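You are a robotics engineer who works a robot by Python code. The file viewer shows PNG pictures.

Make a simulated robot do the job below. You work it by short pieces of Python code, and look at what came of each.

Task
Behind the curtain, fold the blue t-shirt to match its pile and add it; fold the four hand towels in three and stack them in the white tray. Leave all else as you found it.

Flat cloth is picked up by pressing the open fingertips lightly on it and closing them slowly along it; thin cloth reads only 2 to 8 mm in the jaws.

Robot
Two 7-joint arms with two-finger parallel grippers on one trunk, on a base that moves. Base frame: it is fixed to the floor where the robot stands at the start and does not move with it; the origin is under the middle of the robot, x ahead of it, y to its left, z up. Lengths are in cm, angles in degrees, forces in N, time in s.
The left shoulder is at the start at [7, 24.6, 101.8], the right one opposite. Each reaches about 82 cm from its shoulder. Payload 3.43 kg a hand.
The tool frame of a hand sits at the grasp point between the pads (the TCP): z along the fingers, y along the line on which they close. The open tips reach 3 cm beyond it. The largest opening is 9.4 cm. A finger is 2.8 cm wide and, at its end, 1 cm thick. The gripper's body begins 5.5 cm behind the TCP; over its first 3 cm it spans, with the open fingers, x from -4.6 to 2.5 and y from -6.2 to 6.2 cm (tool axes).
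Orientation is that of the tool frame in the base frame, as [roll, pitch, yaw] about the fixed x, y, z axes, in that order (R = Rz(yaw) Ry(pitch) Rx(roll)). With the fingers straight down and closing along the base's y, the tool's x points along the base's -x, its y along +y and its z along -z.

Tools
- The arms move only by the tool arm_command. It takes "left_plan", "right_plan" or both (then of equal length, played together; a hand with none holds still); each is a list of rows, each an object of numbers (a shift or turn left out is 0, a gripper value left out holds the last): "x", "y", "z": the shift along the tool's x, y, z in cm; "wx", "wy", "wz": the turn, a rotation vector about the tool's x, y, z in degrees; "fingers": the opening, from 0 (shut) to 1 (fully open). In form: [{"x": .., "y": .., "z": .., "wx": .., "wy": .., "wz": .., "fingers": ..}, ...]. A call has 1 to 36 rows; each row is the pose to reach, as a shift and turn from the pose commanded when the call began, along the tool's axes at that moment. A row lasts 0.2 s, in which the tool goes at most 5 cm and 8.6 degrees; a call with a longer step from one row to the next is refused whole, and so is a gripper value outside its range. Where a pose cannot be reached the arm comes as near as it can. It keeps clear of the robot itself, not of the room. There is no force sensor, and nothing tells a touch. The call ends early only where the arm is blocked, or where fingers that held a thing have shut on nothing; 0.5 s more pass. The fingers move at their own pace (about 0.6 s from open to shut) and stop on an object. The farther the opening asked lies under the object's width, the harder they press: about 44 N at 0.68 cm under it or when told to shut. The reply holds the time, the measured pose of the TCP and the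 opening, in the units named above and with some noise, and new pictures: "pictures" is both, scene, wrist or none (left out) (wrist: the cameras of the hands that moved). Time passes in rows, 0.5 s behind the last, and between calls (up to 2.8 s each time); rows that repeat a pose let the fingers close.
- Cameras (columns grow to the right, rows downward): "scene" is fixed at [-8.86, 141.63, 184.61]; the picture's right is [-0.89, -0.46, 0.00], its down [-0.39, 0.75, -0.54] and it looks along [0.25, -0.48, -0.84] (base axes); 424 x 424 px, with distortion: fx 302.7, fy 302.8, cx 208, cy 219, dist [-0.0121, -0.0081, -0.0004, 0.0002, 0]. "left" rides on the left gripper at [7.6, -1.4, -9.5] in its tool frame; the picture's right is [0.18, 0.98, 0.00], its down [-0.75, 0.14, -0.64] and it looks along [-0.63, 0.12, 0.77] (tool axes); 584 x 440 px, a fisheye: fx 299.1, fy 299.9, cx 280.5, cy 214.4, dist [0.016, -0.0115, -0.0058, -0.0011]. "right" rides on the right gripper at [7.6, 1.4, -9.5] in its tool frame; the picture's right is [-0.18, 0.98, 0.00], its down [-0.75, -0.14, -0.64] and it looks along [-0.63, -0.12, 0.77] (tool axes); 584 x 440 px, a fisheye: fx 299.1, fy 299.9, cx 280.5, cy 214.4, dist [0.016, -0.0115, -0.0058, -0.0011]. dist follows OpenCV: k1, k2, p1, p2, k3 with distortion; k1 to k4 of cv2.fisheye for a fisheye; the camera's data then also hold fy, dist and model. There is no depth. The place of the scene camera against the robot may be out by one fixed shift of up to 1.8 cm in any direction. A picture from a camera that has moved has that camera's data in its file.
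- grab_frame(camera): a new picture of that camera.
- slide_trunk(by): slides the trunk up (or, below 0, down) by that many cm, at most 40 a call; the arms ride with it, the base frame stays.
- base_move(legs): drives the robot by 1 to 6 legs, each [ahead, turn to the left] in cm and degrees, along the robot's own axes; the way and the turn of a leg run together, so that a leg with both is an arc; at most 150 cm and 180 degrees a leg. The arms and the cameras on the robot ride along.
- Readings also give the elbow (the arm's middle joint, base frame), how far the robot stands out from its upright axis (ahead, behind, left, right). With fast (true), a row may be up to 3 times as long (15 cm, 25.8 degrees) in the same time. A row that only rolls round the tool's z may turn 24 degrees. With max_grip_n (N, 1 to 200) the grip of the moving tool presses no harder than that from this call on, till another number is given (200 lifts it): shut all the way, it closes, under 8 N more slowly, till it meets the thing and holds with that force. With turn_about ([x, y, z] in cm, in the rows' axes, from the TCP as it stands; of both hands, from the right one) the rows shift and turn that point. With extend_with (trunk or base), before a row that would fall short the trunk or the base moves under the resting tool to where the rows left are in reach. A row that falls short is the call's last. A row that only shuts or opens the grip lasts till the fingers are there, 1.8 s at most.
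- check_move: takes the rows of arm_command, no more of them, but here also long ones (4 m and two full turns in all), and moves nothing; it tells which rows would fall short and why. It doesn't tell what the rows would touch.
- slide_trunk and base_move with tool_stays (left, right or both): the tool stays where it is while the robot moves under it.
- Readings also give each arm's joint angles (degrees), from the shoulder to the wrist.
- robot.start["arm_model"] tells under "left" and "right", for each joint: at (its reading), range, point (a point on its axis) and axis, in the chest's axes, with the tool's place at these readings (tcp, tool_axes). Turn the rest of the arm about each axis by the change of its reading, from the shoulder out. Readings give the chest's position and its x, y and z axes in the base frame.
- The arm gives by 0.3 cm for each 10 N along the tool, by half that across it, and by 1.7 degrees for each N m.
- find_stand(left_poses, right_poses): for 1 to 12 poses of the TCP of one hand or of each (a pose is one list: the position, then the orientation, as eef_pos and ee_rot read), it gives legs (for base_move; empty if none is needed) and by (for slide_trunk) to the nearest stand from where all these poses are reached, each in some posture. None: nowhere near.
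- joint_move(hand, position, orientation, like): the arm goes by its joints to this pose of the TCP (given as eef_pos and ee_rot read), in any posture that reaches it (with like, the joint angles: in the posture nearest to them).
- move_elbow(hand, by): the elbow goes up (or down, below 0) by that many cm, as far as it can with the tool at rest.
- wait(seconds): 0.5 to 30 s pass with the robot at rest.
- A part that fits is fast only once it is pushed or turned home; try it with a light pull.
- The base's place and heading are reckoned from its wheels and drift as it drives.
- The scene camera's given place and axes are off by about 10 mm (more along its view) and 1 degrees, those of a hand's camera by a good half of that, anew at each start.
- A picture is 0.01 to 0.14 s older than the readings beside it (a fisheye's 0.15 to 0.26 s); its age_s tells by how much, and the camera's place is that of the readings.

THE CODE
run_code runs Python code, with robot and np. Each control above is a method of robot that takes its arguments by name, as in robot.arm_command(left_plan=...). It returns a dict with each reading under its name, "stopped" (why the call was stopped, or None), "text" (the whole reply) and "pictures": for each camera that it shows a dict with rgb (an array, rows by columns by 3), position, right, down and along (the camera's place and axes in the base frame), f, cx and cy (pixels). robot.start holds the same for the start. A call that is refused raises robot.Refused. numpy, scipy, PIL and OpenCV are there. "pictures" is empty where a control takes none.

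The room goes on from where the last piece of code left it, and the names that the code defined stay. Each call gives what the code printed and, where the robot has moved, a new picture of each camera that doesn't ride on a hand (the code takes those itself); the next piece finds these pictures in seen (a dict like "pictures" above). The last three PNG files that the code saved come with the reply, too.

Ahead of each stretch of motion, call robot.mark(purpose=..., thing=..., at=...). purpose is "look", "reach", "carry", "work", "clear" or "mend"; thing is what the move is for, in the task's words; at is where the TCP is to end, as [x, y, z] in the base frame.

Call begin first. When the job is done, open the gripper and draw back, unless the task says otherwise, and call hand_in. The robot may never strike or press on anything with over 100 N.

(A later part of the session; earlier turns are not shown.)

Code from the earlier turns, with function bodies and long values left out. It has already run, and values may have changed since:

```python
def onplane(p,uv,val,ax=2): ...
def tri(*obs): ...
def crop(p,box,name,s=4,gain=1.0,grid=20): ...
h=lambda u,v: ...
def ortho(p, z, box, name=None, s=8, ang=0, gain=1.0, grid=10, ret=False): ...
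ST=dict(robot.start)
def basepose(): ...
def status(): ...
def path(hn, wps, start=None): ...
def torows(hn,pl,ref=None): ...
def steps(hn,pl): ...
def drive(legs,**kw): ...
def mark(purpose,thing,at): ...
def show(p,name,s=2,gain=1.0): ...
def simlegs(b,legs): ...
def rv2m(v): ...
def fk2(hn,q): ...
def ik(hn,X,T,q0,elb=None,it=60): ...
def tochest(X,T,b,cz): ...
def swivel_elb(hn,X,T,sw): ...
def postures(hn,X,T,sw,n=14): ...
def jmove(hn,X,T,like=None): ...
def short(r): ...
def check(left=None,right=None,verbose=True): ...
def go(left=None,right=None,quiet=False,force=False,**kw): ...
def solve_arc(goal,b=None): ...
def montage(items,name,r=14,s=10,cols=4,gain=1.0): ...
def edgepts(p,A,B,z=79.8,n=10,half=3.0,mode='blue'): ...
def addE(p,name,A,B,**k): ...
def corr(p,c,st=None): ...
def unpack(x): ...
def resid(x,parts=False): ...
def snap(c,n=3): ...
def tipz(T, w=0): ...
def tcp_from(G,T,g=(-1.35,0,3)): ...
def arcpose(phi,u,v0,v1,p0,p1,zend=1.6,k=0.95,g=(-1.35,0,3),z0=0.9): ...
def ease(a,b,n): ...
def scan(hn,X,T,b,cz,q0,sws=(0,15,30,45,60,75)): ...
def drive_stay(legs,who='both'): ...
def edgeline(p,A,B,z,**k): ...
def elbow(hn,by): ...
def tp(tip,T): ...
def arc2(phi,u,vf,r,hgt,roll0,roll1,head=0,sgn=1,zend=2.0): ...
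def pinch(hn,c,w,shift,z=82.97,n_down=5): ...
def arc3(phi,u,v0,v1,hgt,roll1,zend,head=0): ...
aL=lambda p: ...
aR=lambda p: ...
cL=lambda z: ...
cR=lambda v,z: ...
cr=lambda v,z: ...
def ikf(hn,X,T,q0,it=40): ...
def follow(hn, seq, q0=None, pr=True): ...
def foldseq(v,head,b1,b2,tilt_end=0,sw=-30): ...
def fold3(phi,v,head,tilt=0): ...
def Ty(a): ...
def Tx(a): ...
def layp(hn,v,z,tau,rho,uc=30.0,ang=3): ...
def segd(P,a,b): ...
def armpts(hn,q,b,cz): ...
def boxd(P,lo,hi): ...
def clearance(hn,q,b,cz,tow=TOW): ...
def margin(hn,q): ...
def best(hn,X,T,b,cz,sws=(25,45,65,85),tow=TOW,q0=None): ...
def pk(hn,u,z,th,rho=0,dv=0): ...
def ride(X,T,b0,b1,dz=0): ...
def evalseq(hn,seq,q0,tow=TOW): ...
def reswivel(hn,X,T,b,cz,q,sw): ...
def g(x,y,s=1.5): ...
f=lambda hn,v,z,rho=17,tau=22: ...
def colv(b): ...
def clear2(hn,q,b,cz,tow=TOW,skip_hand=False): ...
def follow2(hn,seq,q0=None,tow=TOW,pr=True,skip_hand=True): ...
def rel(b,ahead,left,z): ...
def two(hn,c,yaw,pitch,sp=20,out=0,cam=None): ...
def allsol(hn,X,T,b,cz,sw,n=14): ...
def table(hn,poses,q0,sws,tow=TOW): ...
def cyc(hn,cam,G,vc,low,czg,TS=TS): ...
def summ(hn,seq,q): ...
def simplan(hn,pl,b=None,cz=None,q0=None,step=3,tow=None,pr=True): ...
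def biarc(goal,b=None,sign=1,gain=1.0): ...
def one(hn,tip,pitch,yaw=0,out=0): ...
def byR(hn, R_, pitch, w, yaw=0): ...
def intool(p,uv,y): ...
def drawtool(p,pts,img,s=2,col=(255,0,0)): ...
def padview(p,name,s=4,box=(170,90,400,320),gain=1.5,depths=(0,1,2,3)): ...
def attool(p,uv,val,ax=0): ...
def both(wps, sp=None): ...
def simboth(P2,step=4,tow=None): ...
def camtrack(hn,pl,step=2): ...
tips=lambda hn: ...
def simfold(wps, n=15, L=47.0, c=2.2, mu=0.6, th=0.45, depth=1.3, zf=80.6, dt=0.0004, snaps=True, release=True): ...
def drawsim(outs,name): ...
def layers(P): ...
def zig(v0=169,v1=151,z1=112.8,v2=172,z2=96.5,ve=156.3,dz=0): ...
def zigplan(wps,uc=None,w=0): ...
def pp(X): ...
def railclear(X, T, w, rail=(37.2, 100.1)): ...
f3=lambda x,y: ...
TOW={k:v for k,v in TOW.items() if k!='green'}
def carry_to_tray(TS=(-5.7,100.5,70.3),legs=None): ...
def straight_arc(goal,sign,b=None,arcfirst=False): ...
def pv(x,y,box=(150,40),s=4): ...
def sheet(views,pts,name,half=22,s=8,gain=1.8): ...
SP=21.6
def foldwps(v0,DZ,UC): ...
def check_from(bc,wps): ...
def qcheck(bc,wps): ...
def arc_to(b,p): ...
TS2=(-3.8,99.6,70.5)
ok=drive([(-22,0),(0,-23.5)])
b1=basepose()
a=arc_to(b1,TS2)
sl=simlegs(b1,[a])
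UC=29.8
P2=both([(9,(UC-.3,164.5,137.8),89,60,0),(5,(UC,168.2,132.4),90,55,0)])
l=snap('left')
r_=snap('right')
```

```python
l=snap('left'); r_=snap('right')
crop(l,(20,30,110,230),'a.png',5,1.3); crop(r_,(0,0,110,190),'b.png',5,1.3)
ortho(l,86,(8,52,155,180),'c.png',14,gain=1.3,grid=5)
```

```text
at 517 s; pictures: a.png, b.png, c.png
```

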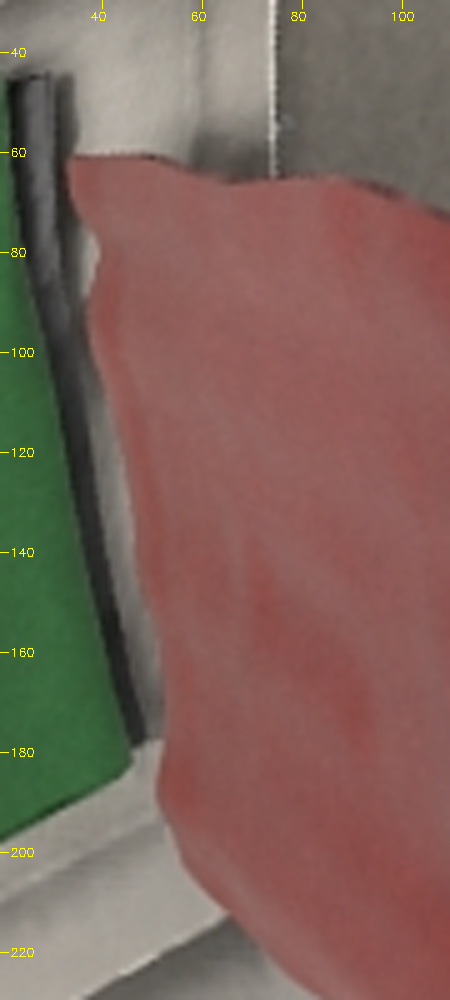

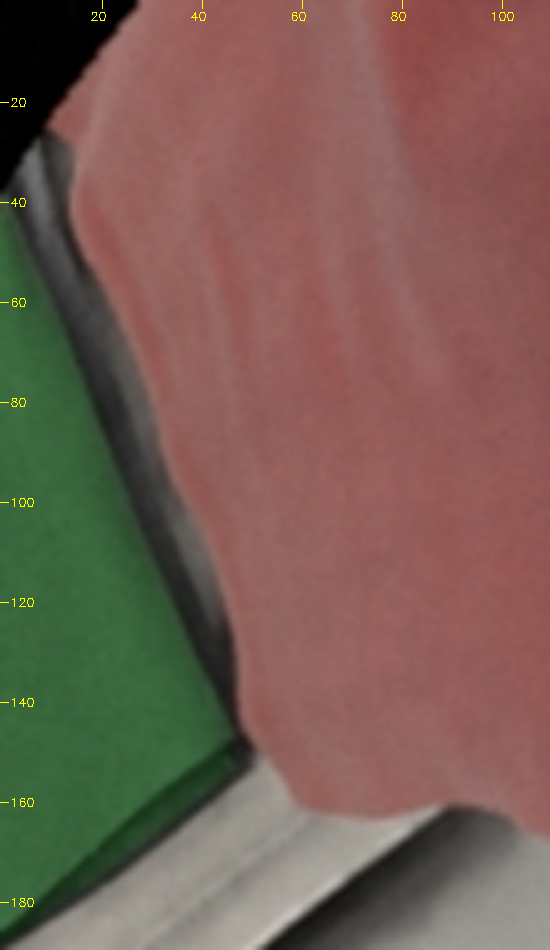

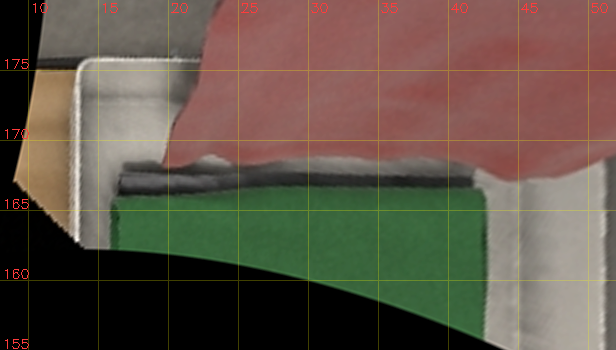

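```python
print(tri((l,(33.5,61.5)),(r_,(8,26)))); 
for a,b in[((57,203),(59,161)),((51,188),(47.5,142))]: print(tri((l,a),(r_,b)))
for z in(84.5,85,86,87): print(z,onplane(l,(33.5,61.5),z)[0].round(1),onplane(l,(57,203),z)[0].round(1),onplane(r_,(59,161),z)[0].round(1))
padview(l,'a.png',4,(220,100,340,260),1.8); padview(r_,'b.png',4,(200,60,340,260),1.8)
ortho(l,86,(8,52,155,180),'c.png',14,gain=1.3,grid=5)
```

```text
(array([ 20.14, 168.62,  83.27]), array([0.1, 0.1]))
(array([ 45.89, 167.04,  88.88]), array([0.1, 0.1]))
(array([ 42.08, 166.75,  89.1 ]), array([0.13, 0.13]))
84.5 [ 19.9 168.5  84.5] [ 49.  167.8  84.5] [ 46.9 167.8  84.5]
85 [ 19.8 168.4  85. ] [ 48.7 167.7  85. ] [ 46.8 167.7  85. ]
86 [ 19.7 168.2  86. ] [ 47.9 167.5  86. ] [ 46.6 167.6  86. ]
87 [ 19.5 168.   87. ] [ 47.2 167.3  87. ] [ 46.3 167.4  87. ]
at 517 s; pictures: a.png, b.png, c.png
```

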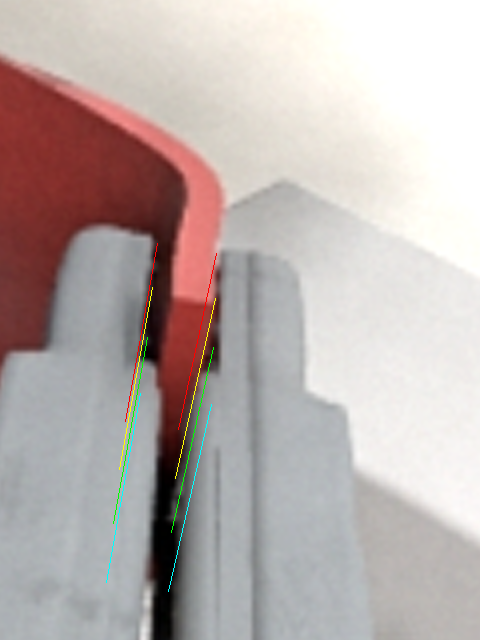

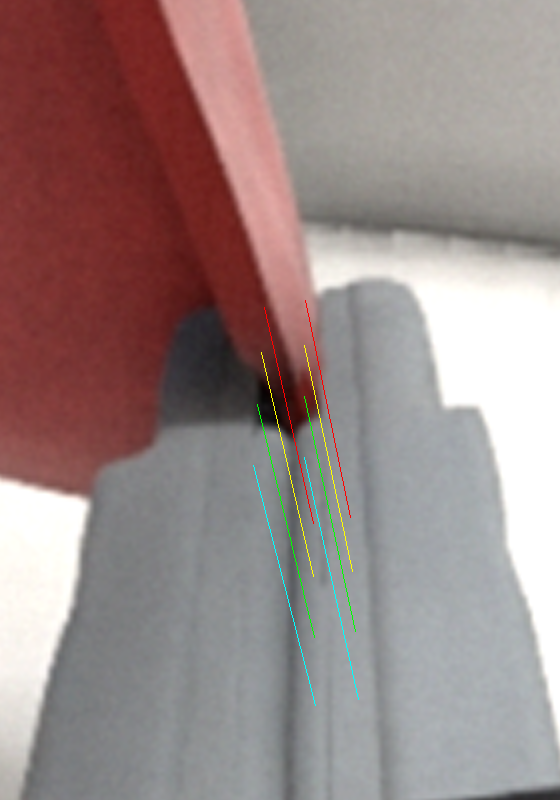

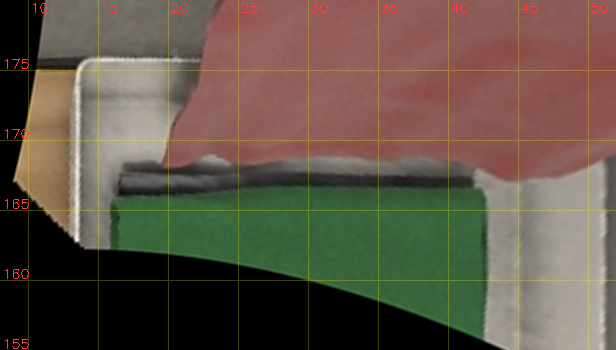

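```python
SKEW=1.5
def both(wps,sp=None):
    out=[]
    for hn in('left','right'):
        L=[]
        for n,c,yaw,pitch,w in wps:
            X,T=two(hn,c,yaw,pitch,sp or SP); L.append((n,X+(SKEW/2 if hn=='right' else -SKEW/2)*T[:,2],T,w))
        out.append(path(hn,L))
    return out
P2=both([(4,(UC,168.0,130.4),90,53,0)]); go(*P2)
l=snap('left'); r_=snap('right')
crop(l,(20,30,110,230),'a.png',5,1.3); crop(r_,(0,0,110,190),'b.png',5,1.3)
ortho(l,86,(8,52,155,180),'c.png',14,gain=1.3,grid=5)
```

```text
t 522.0 stopped None base [-3.92 99.62 70.4 ] chest z 124.29 out [81.0, 27.0, 31.0, 41.0]
  left [ 19.01 165.14 132.57] err [ 0.01  0.14 -0.09] rot err 0.1 w 0.73 elbow [-10.92 135.73 138.9 ] q [123.  -6.  68.  48. -72. -91.   9.]
  right [ 40.56 166.43 131.7 ] err [-0.04  0.23 -0.05] rot err 0.1 w 0.43 elbow [ 38.44 118.21 137.4 ] q [ 121.   23.   60.   49.  108.   52. -103.]
at 522 s; pictures: scene, a.png, b.png, c.png
```

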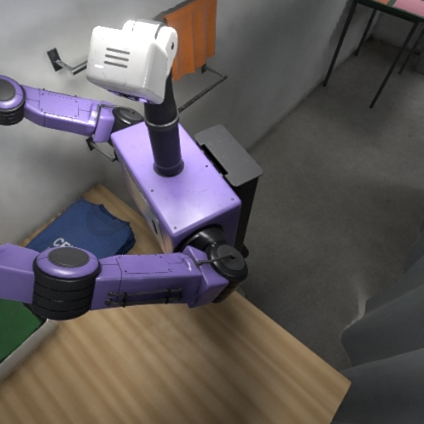

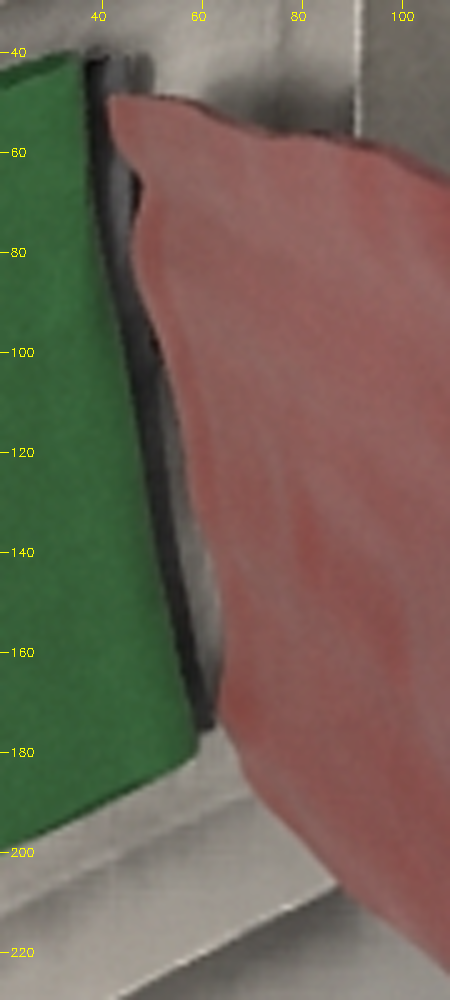

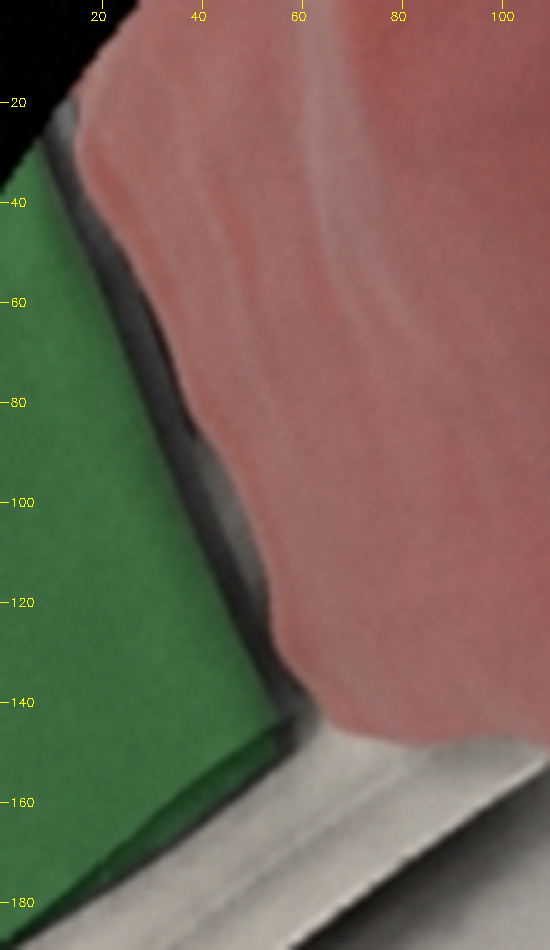

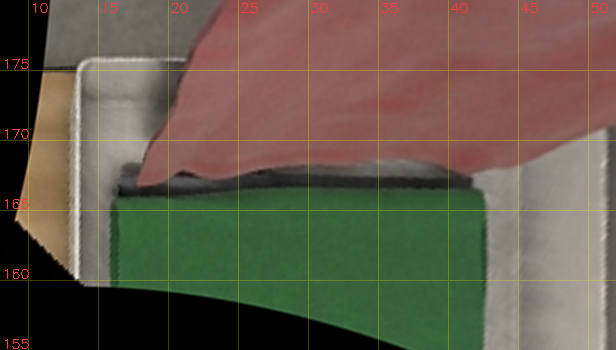

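```python
l=snap('left'); r_=snap('right')
crop(l,(20,30,110,230),'a.png',5,1.3); crop(r_,(0,0,110,190),'b.png',5,1.3)
print(tri((l,(69,186)),(r_,(65,144))), tri((l,(63,171)),(r_,(54.5,127))))
for z in(84,85,86,87): print(z,onplane(l,(41.5,49),z)[0].round(1))
```

```text
(array([ 44.08, 168.01,  86.81]), array([0.09, 0.09])) (array([ 40.78, 167.72,  86.25]), array([0.14, 0.14]))
84 [ 18.1 167.2  84. ]
85 [ 18. 167.  85.]
86 [ 17.8 166.8  86. ]
87 [ 17.7 166.6  87. ]
at 522 s; pictures: a.png, b.png
```

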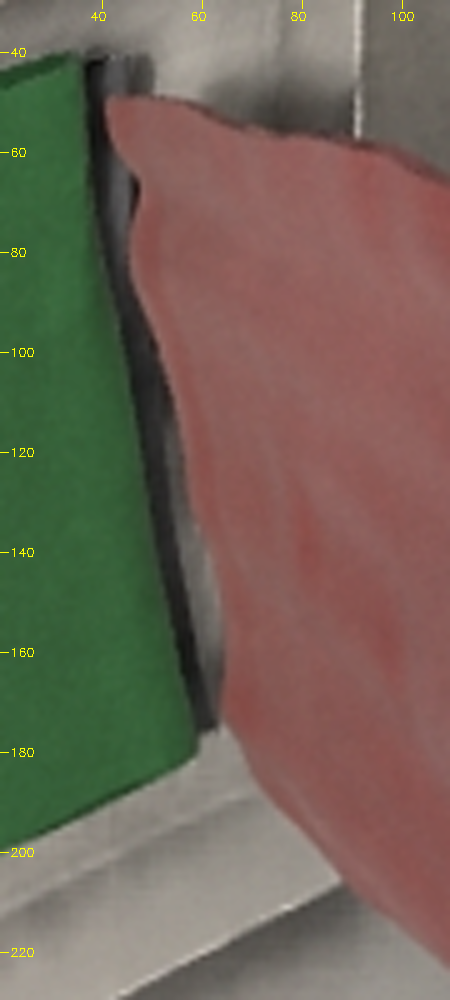

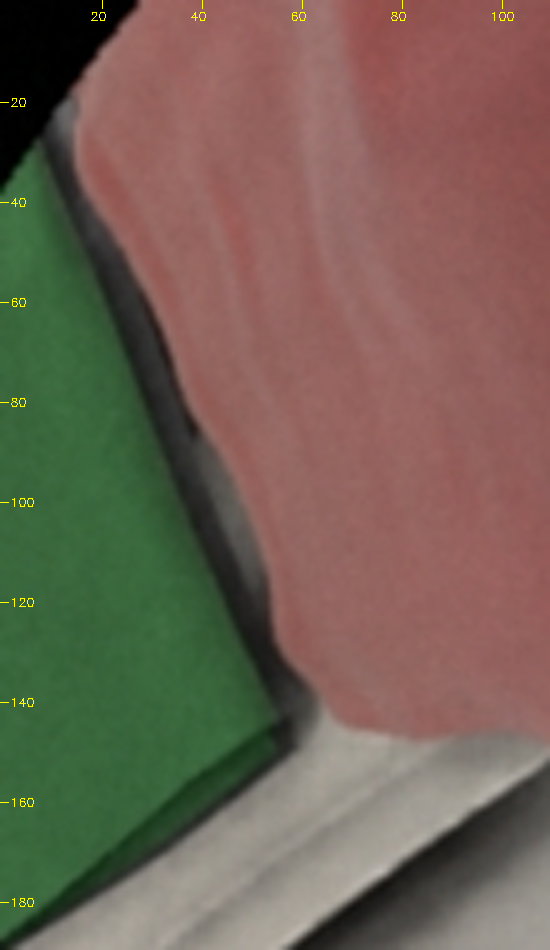

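```python
SKEW=0
def zigs(wps,sk,uc=None,w=0):
    # wps: (n,v,z,pitch,psi): psi = direction of the hanging cloth, along which the right hand leads by sk
    out=[]
    for hn in('left','right'):
        L=[]
        for n,v,z,p,psi,*ww in wps:
            X,T=two(hn,(uc or UC,v,z),90,p,SP); d=np.array([0,np.sin(np.radians(psi)),-np.cos(np.radians(psi))])
            L.append((n,X+(sk/2 if hn=='right' else -sk/2)*d,T,ww[0] if ww else w))
        out.append(path(hn,L))
    return out
UC=29.7; DZ=2.8-0.9
mark('work','red hand towel',(UC,149.7,114.6))
P2=zigs([(5,166.5,125.6+DZ,52,0),(4,160.8,122.3+DZ,43,7),(7,149.7,112.7+DZ,15,15)],1.3); go(*P2)
l=snap('left'); r_=snap('right'); show(l,'l.png',1.5,1.2)
ortho(l,84,(8,52,145,180),'a.png',14,gain=1.3,grid=5); ortho(r_,84,(8,52,145,180),'b.png',14,gain=1.3,grid=5)
```

```text
t 526.1 stopped None base [-3.92 99.62 70.4 ] chest z 124.31 out [65.0, 27.0, 31.0, 48.0]
  left [ 18.95 148.83 118.06] err [ 0.05  0.08 -0.07] rot err 0.2 w 0.73 elbow [-14.3  138.32 137.6 ] q [ 119.    2.   73.   73.  -42. -101.   27.]
  right [ 40.53 149.27 116.8 ] err [ 0.03  0.18 -0.07] rot err 0.2 w 0.43 elbow [ 43.   111.07 139.6 ] q [ 134.   36.   42.   83.  103.   76. -102.]
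at 526 s; pictures: scene, l.png, a.png, b.png
```

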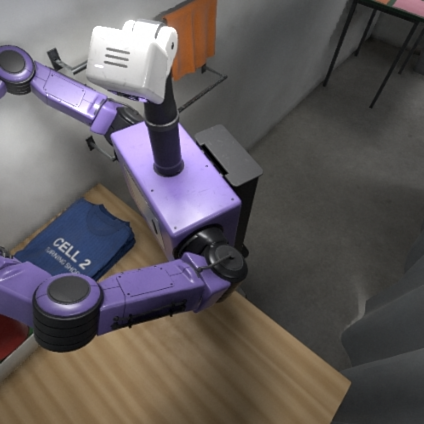

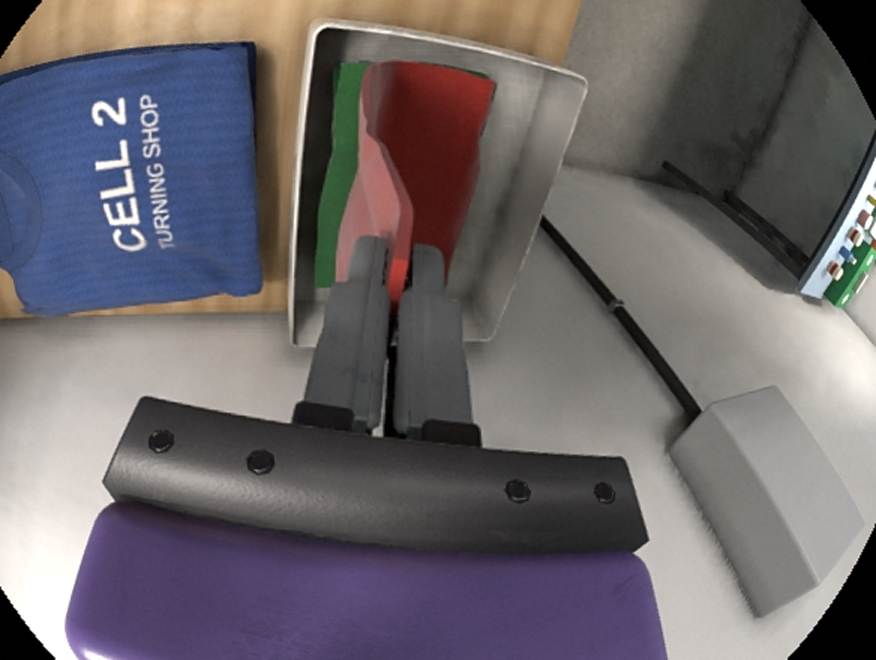

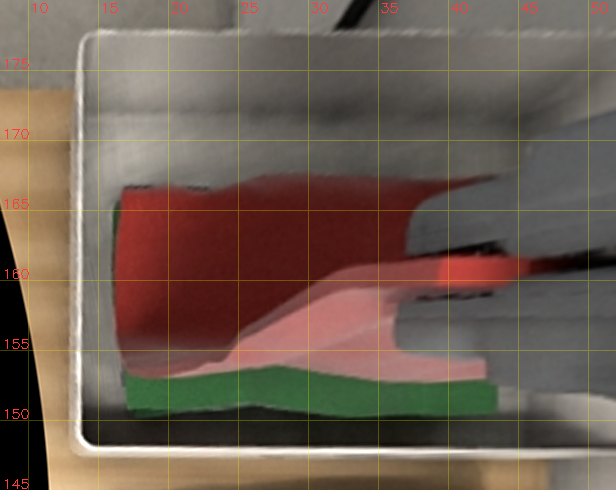

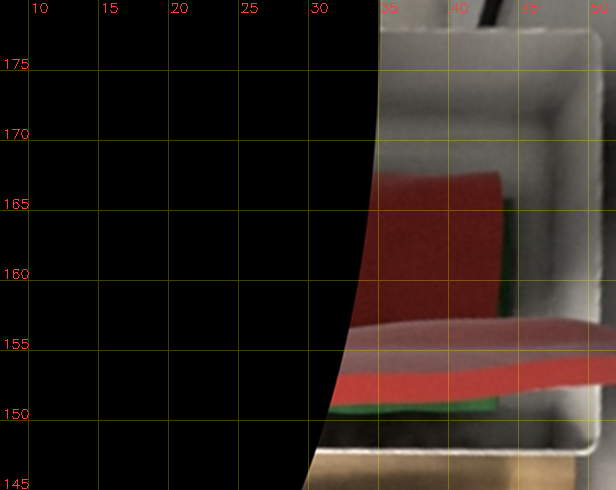

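```python
mark('work','red hand towel',(UC,170.2,98.8))
P2=zigs([(3,153.6,111+DZ,22,3),(9,170.2,96.9+DZ,50,-15)],1.3); go(*P2)
l=snap('left'); r_=snap('right'); show(l,'l.png',1.5,1.2)
ortho(l,84.5,(8,52,145,180),'a.png',14,gain=1.3,grid=5); ortho(r_,84.5,(8,52,145,180),'b.png',14,gain=1.3,grid=5)
```

```text
t 529.3 stopped None base [-3.92 99.62 70.4 ] chest z 124.28 out [82.0, 27.0, 31.0, 41.0]
  left [ 18.89 168.13 101.3 ] err [-0.01  0.06 -0.06] rot err 0.4 w 0.73 elbow [ -8.93 139.07 125.6 ] q [ 96.  -9.  51.  48. -94. -68.  23.]
  right [ 40.45 167.87  99.99] err [-0.05  0.13 -0.11] rot err 0.3 w 0.43 elbow [ 38.94 121.72 123.4 ] q [ 91.  22.  59.  48. 102.  22. -90.]
at 529 s; pictures: scene, l.png, a.png, b.png
```

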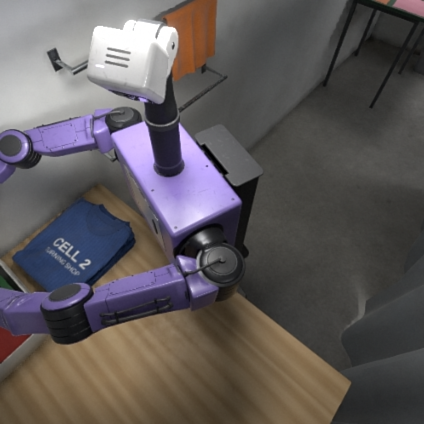

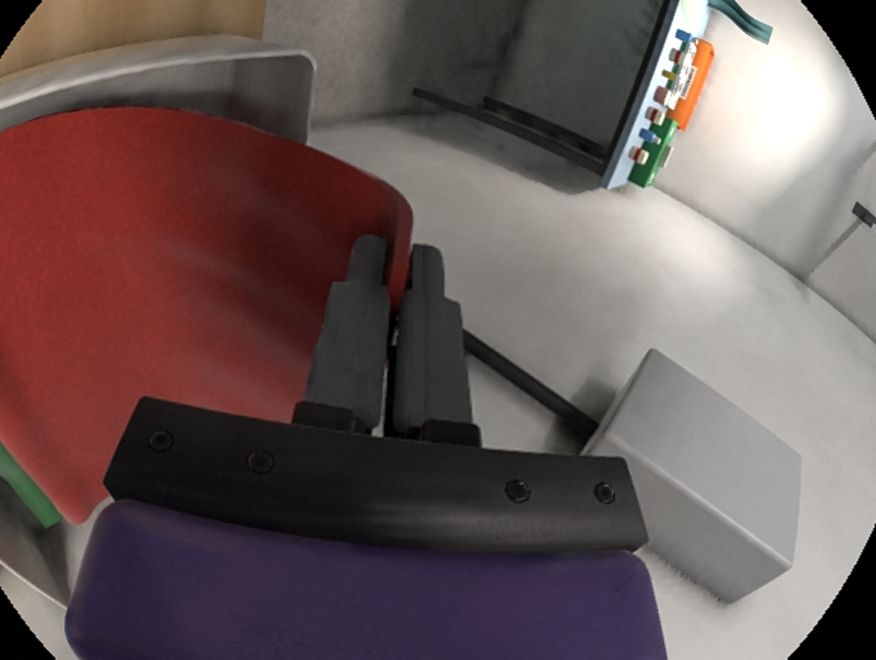

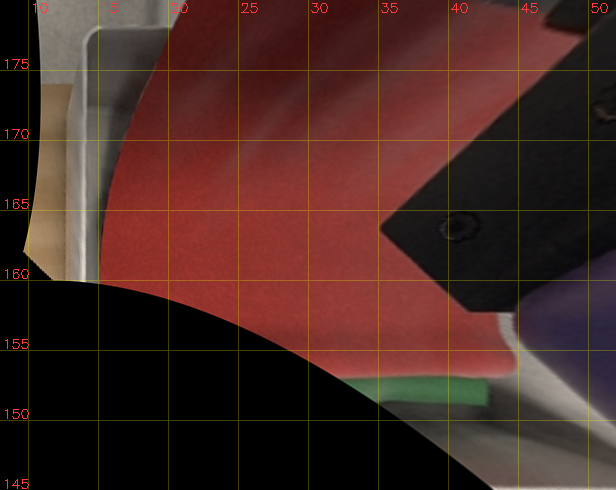

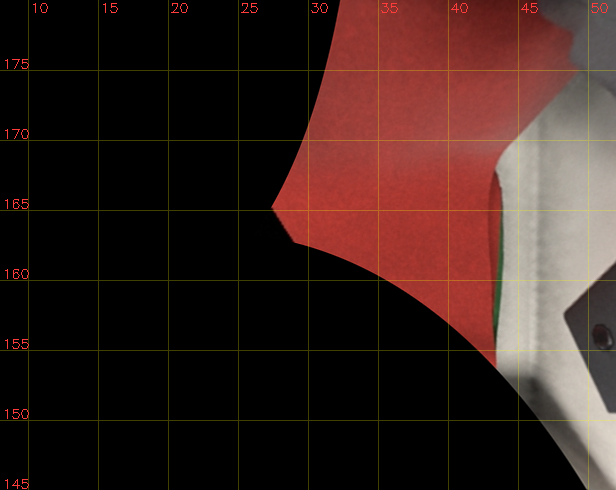

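```python
mark('work','red hand towel',(UC,155.4,87))
P2=zigs([(3,167.9,94.7+DZ,45,-5),(8,156.7,86.3+2.3,25,40),(3,155.3,84.4+2.6,22,50)],1.3); go(*P2)
l=snap('left'); r_=snap('right'); show(l,'l.png',1.5,1.2)
ortho(l,85,(8,52,145,180),'a.png',14,gain=1.3,grid=5); ortho(r_,85,(8,52,145,180),'b.png',14,gain=1.3,grid=5)
```

```text
t 532.8 stopped None base [-3.92 99.62 70.4 ] chest z 124.35 out [70.0, 27.0, 31.0, 44.0]
  left [ 18.92 153.83  90.18] err [ 0.02  0.15 -0.02] rot err 0.2 w 0.73 elbow [-10.23 139.8  123.1 ] q [ 91.  -5.  57.  62. -78. -71.  24.]
  right [ 40.45 154.82  89.31] err [-0.05  0.14 -0.05] rot err 0.4 w 0.43 elbow [ 41.89 119.24 124.9 ] q [ 96.  28.  46.  66. 100.  39. -88.]
at 533 s; pictures: scene, l.png, a.png, b.png
```

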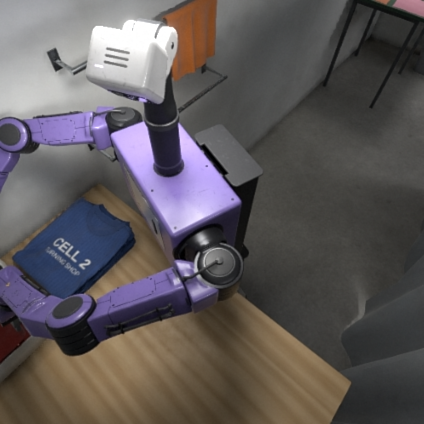

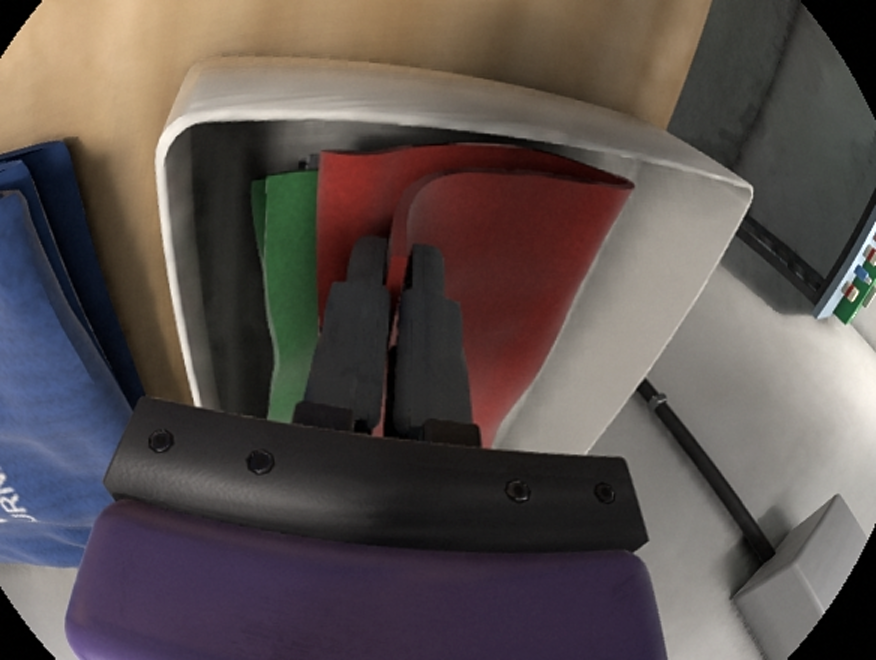

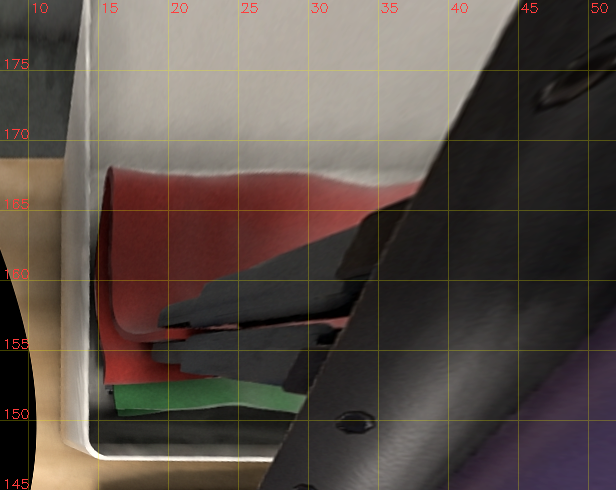

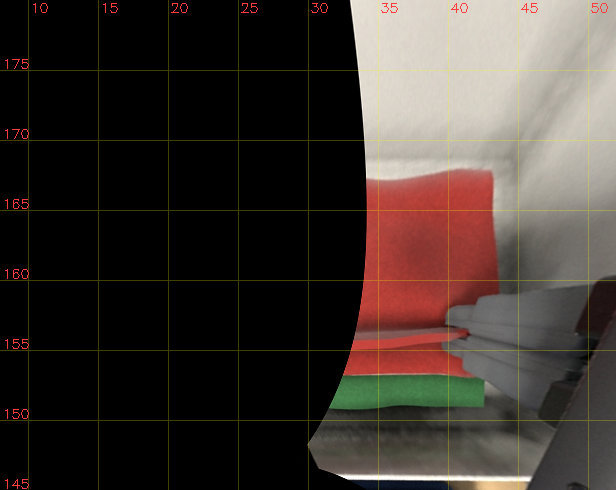

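```python
mark('clear','red hand towel',(UC-2,155,108))
D=2.7
P2=zigs([(3,155.3,84.5+D,21,50,2.1),(3,154.0,85.9+D,13,50,2.1),(3,153.9,97,12,50,2.6)],1.3) if False else None
PA=zigs([(3,155.3,84.5+D,21,50,2.1),(3,154.0,85.9+D,13,50,2.1),(3,153.9,96,12,50,2.6),(5,155,109,22,50,3.6)],1.3)
go(*PA)
l=snap('left'); r_=snap('right'); show(l,'l.png',1.5,1.2)
ortho(l,85.3,(8,52,145,180),'a.png',14,gain=1.3,grid=5); ortho(r_,85.3,(8,52,145,180),'b.png',14,gain=1.3,grid=5)
```

```text
t 536.1 stopped None base [-3.92 99.62 70.4 ] chest z 124.37 out [70.0, 27.0, 31.0, 47.0]
  left [ 18.9  153.45 112.21] err [0.   0.08 0.01] rot err 0.3 w 3.6 elbow [-13.8  139.67 134.3 ] q [112.   2.  70.  72. -57. -93.  25.]
  right [ 40.52 154.52 111.29] err [ 0.02  0.14 -0.07] rot err 0.4 w 3.43 elbow [ 42.76 114.71 136.1 ] q [122.  34.  46.  76. 102.  62. -97.]
at 536 s; pictures: scene, l.png, a.png, b.png
```

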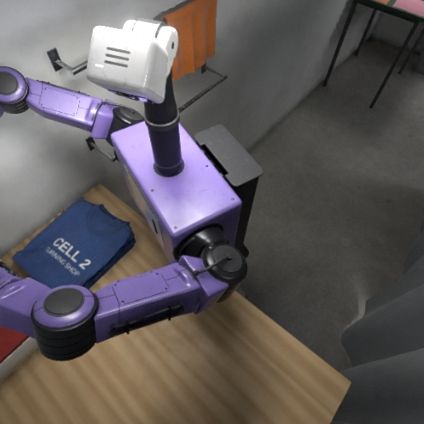

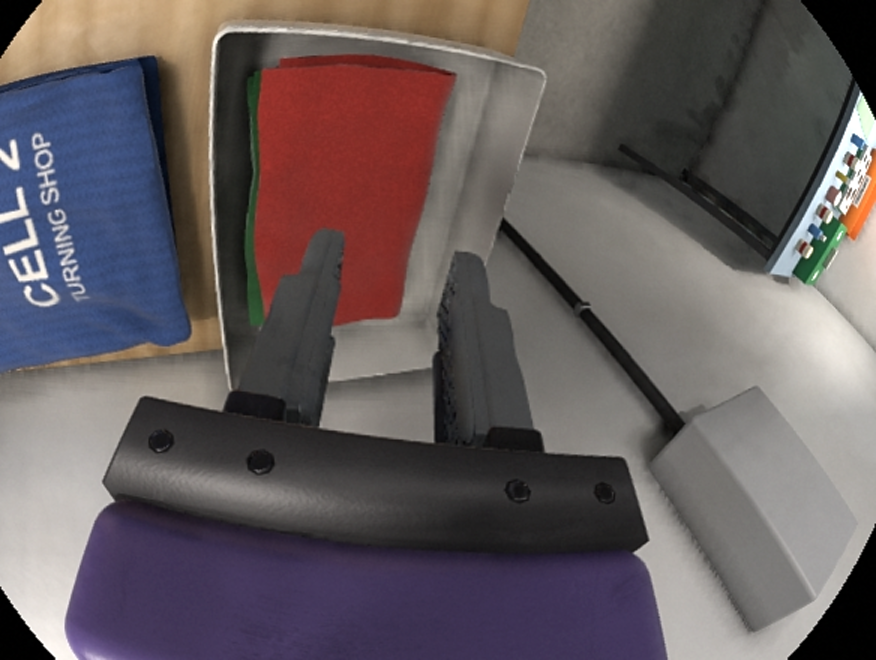

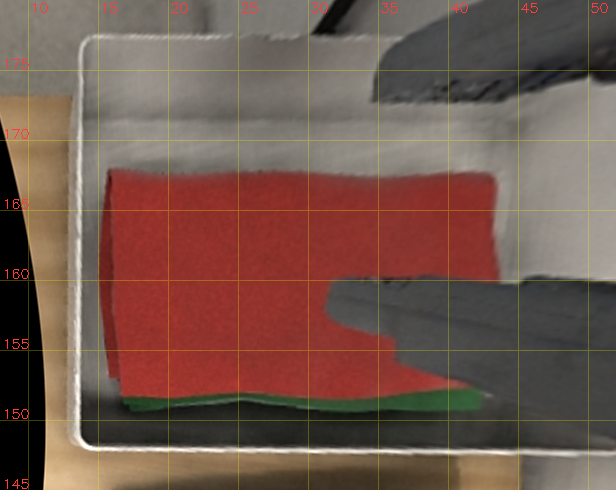

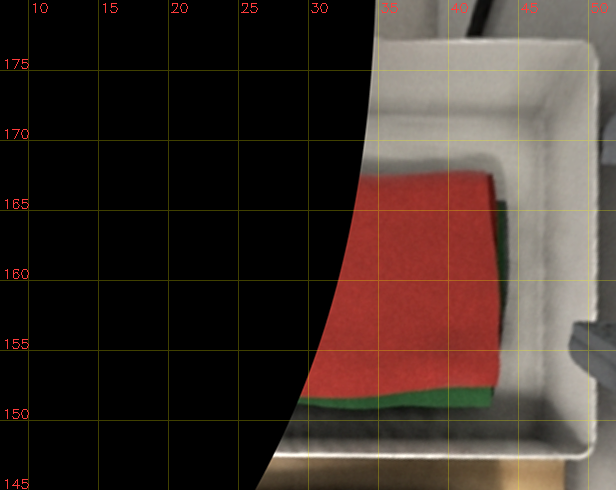

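```python
mark('reach','orange hand towel',(40,49,111))
b0=basepose()
P2=both([(10,rel(b0,59,4,110),b0[2],70,4.4)],sp=20.5); go(*P2)
lg=straight_arc((-31,37,8),-1); sl=simlegs(basepose(),lg); print(np.round(lg,1),max(colv(b) for b in sl))
cz=ST['chest position'][2]
print({hn:[(lambda c:(round(c[0]),c[1][0]))(clear2(hn,np.array(ST[hn+'_joint angles']),tuple(b),cz,TOW)) for b in sl[::3]] for hn in('left','right')})
```

```text
t 539.3 stopped None base [-3.92 99.62 70.4 ] chest z 124.29 out [60.0, 27.0, 49.0, 36.0]
  left [  1.46 157.38 110.92] err [-0.03  0.05 -0.11] rot err 0.2 w 4.49 elbow [-33.39 140.38 134.5 ] q [ 120.   40.   46.  127. -139.  -81.   50.]
  right [ 20.71 150.56 110.99] err [-0.1   0.11 -0.04] rot err 0.1 w 4.32 elbow [ 33.64 118.93 141.  ] q [130.  12.  42. 119.  10.  80.  21.]
[[-60.6   0. ]
 [ -9.1 -62.4]] 97.32167366230964
{'left': [(21, 't'), (23, 't'), (26, 'c'), (23, 'c'), (20, 'c'), (17, 'c'), (14, 'c'), (14, 'c'), (21, 'c'), (26, 'c'), (29, 'c'), (25, 'r'), (21, 'r'), (17, 'o')], 'right': [(9, 'r'), (8, 'r'), (8, 'r'), (11, 'r'), (14, 'r'), (16, 'r'), (19, 'o'), (19, 'o'), (17, 'o'), (17, 'o'), (18, 'o'), (15, 'o'), (13, 'o'), (13, 'o')]}
at 539 s; pictures: scene
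```

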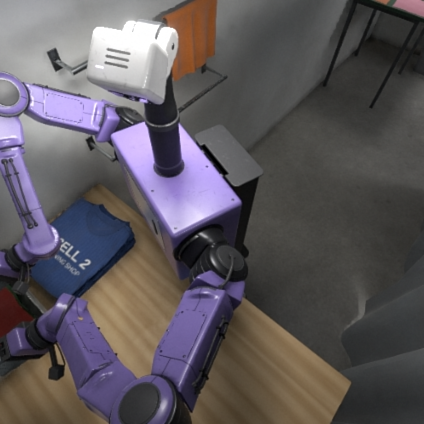

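```python
drive(lg)
l=snap('left'); r_=snap('right'); FAR4=(l,r_); show(l,'l.png',2,1.1); show(r_,'r.png',2,1.1)
```

```text
t 546.3 stopped None base [-30.98  37.61   7.3 ] chest z 124.29 out [60.0, 27.0, 49.0, 36.0]
  left [ 22.82  58.86 110.94] err [0. 0. 0.] rot err 0.0 w 4.49 elbow [ -8.14  82.23 134.6 ] q [ 121.   40.   46.  126. -139.  -80.   50.]
  right [ 25.33  38.61 110.99] err [0. 0. 0.] rot err 0.0 w 4.32 elbow [  2.93  12.82 141.  ] q [130.  12.  41. 119.  10.  80.  21.]
at 546 s; pictures: scene, l.png, r.png
```

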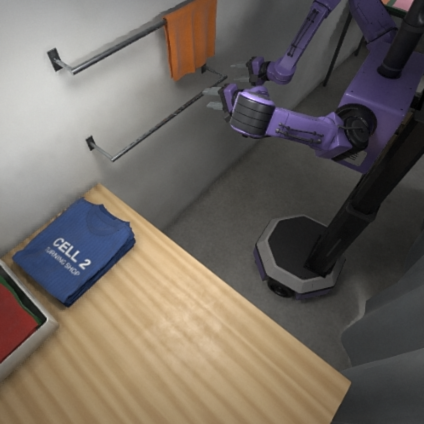

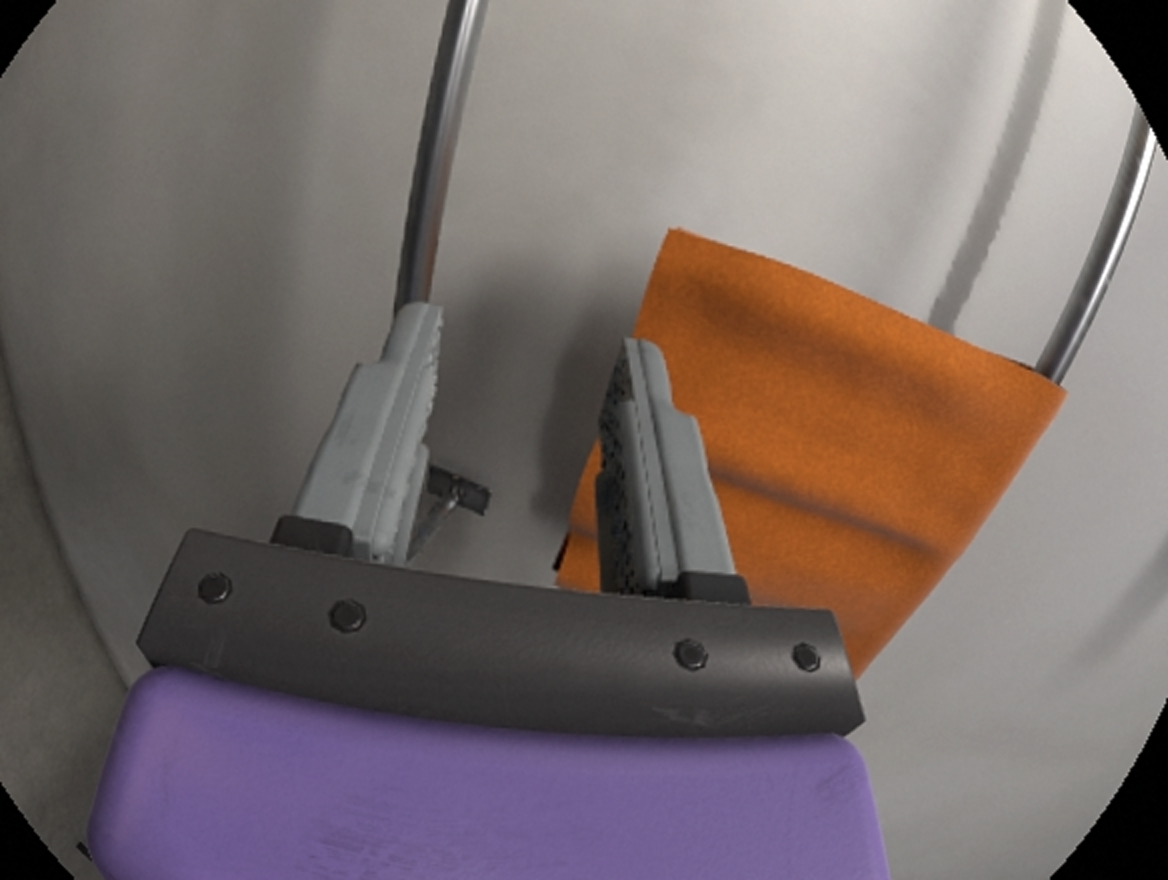

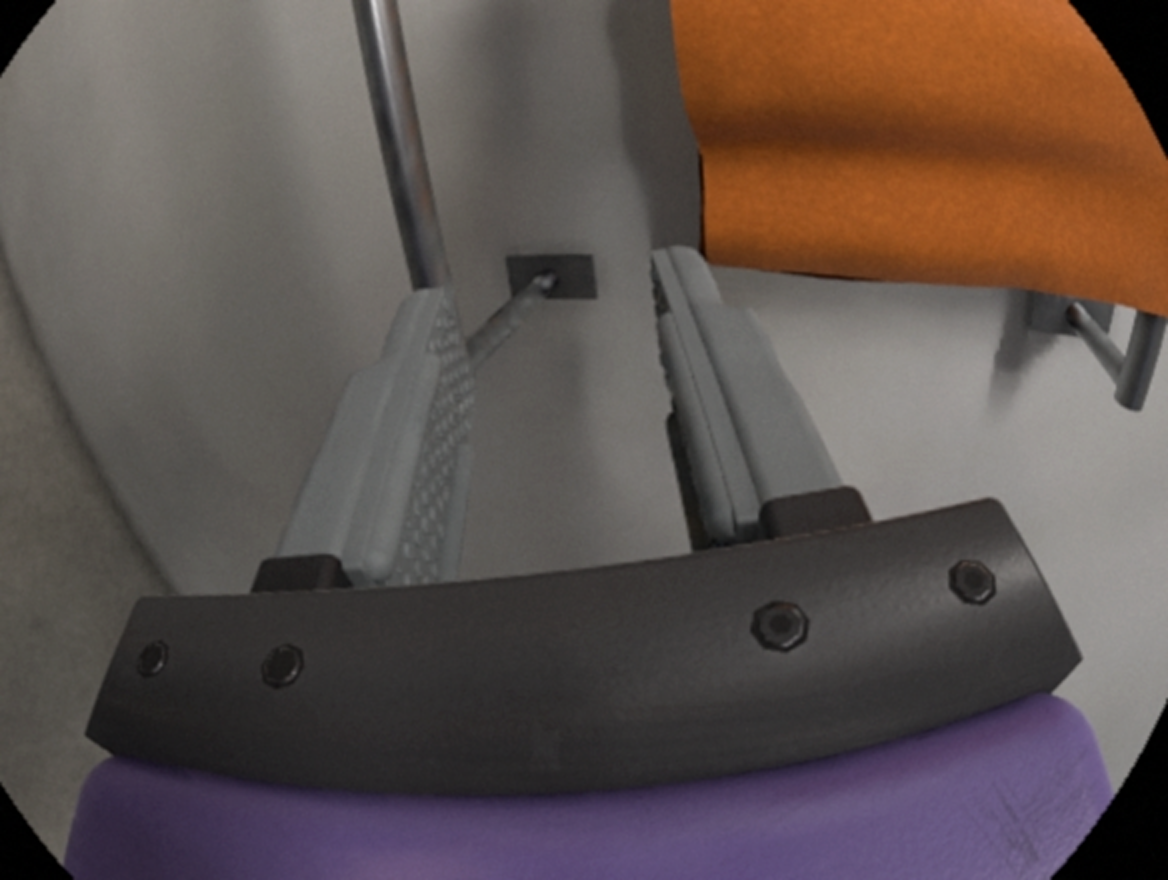

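```python
print('right corner',tri((l,h(556,586)),(r_,h(705,263))))
print('left corner',[onplane(l,h(668,230),u,0)[0].round(1).tolist() for u in(40,41,42)])
print('lower rail',onplane(l,[h(467,5),h(420,250)],100.1),onplane(r_,[h(378,5),h(425,260)],100.1))
print('upper rail',onplane(l,[h(1135,160),h(1055,365)],132.9),onplane(r_,[h(1132,395)],132.9))
print('bracket',tri((l,h(458,490)),(r_,h(550,277))))
```

```text
right corner (array([ 41.02,  36.15, 111.4 ]), array([0.06, 0.06]))
left corner [[40.0, 61.1, 111.0], [41.0, 60.9, 110.9], [42.0, 60.7, 110.9]]
lower rail [[ 37.26  69.02 100.1 ]
 [ 37.44  57.1  100.1 ]] [[ 37.92  48.74 100.1 ]
 [ 37.54  37.65 100.1 ]]
upper rail [[ 42.29  75.11 132.9 ]
 [ 41.91  62.69 132.9 ]] [[ 41.43  31.67 132.9 ]]
bracket (array([51.37, 31.6 , 99.57]), array([0.02, 0.02]))
at 546 s; pictures: none, as the robot has not moved
```

```python
SP=20; SKEW=0
P2=both([(5,(30,48.6,108.8),4,96,4.4),(5,(35,48.6,108),0,121,4.4)],sp=20)
print([round(min(railclear(X,T,w,rail=(37.5,100.1)) for X,T,w in pl),1) for pl in P2])
go(*P2)
l=snap('left'); r_=snap('right'); NEAR4=(l,r_); show(l,'l.png',2,1.2); show(r_,'r.png',2,1.2)
```

```text
[np.float64(2.5), np.float64(2.5)]
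t 549.4 stopped None base [-30.98  37.61   7.3 ] chest z 124.24 out [70.0, 27.0, 35.0, 31.0]
  left [ 32.48  58.55 106.45] err [ 0.05 -0.05 -0.  ] rot err 0.3 w 4.49 elbow [  1.11  69.62 124.5 ] q [  96.    9.   26.   80. -163. -120.  109.]
  right [ 32.36  38.54 106.46] err [-0.07 -0.06  0.01] rot err 0.2 w 4.32 elbow [  5.97  25.15 125.8 ] q [ 99. -14.  18.  78. -38. 134.  18.]
at 549 s; pictures: scene, l.png, r.png
```

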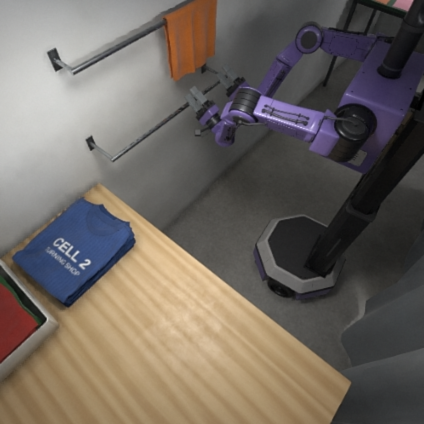

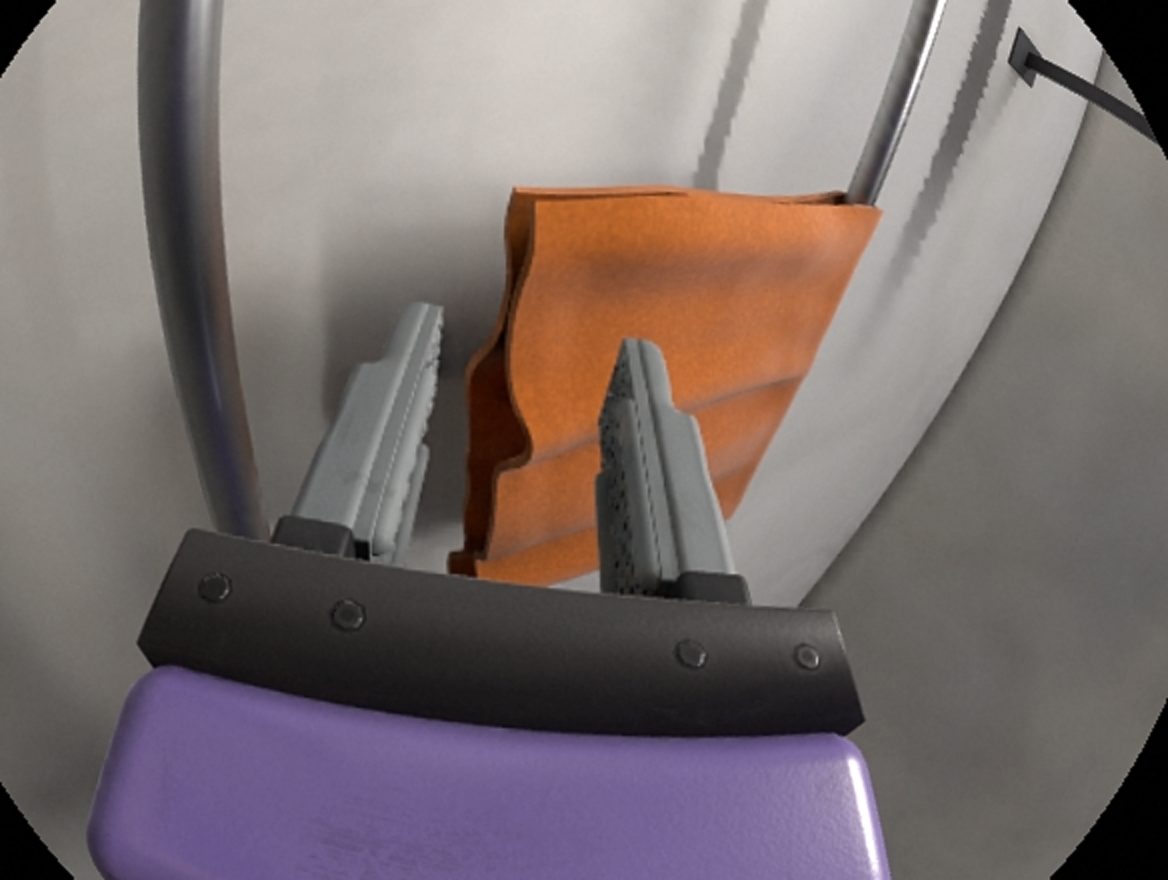

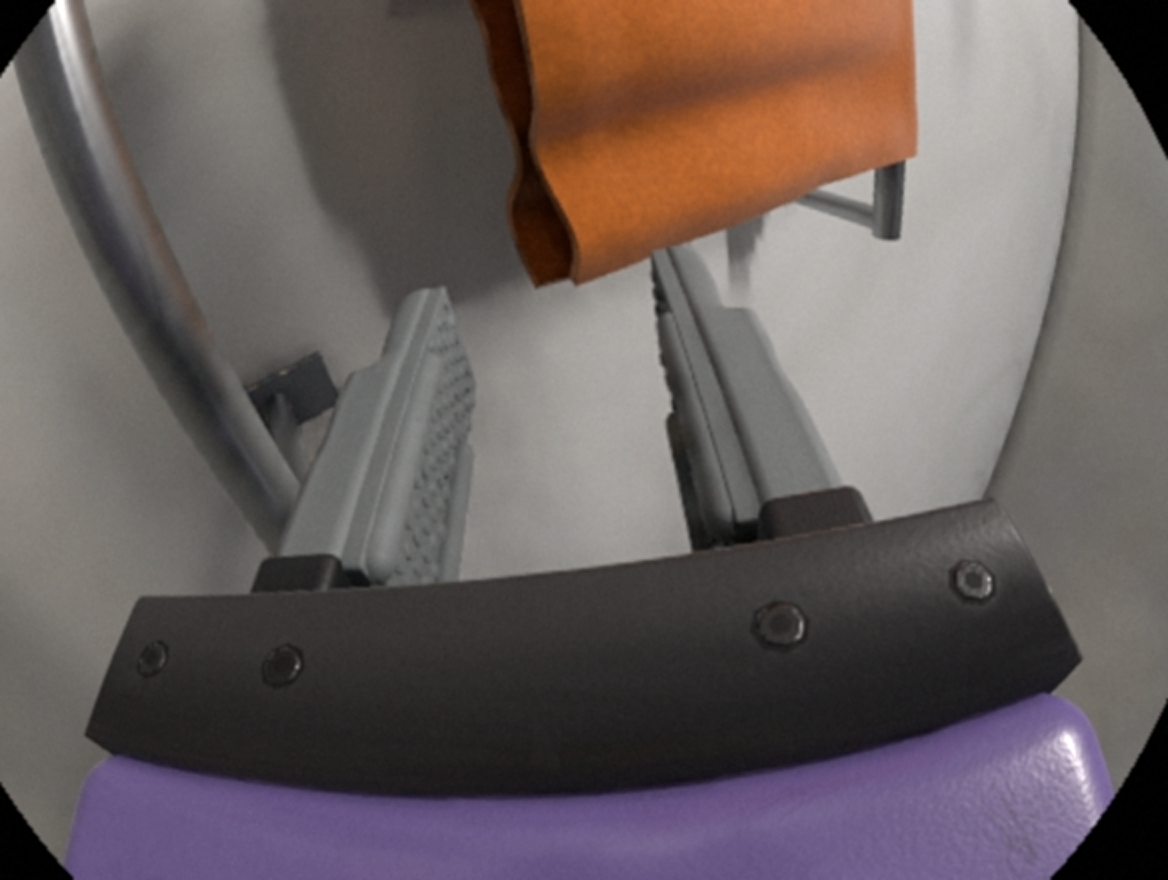

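```python
print('L front',tri((FAR4[0],h(668,230)),(l,h(535,203))))
print('R front',tri((FAR4[0],h(556,586)),(FAR4[1],h(705,263)),(r_,h(578,283))), tri((FAR4[1],h(705,263)),(r_,h(578,283))))
for u in(41.5,42,42.5,43,43.5): print(u,'Lb',onplane(l,h(514,190),u,0)[0].round(2),'Rb',onplane(r_,h(537,287),u,0)[0].round(2))
crop(FAR4[0],(262,245,312,305),'a.png',12,1.6,10); crop(FAR4[1],(330,55,380,150),'b.png',9,1.8,10); crop(FAR4[0],(310,100,360,160),'c.png',12,1.6,10)
```

```text
L front (array([ 40.75,  60.94, 110.96]), array([0.01, 0.01]))
R front (array([ 40.47,  36.43, 111.53]), array([0.22, 0.14, 0.19])) (array([ 40.04,  36.5 , 111.5 ]), array([0.03, 0.03]))
41.5 Lb [ 41.5   61.12 110.52] Rb [ 41.5   36.24 110.7 ]
42 Lb [ 42.    60.94 110.8 ] Rb [ 42.    35.98 110.92]
42.5 Lb [ 42.5   60.75 111.09] Rb [ 42.5   35.71 111.14]
43 Lb [ 43.    60.57 111.38] Rb [ 43.    35.45 111.37]
43.5 Lb [ 43.5   60.38 111.67] Rb [ 43.5   35.19 111.59]
at 549 s; pictures: a.png, b.png, c.png
```

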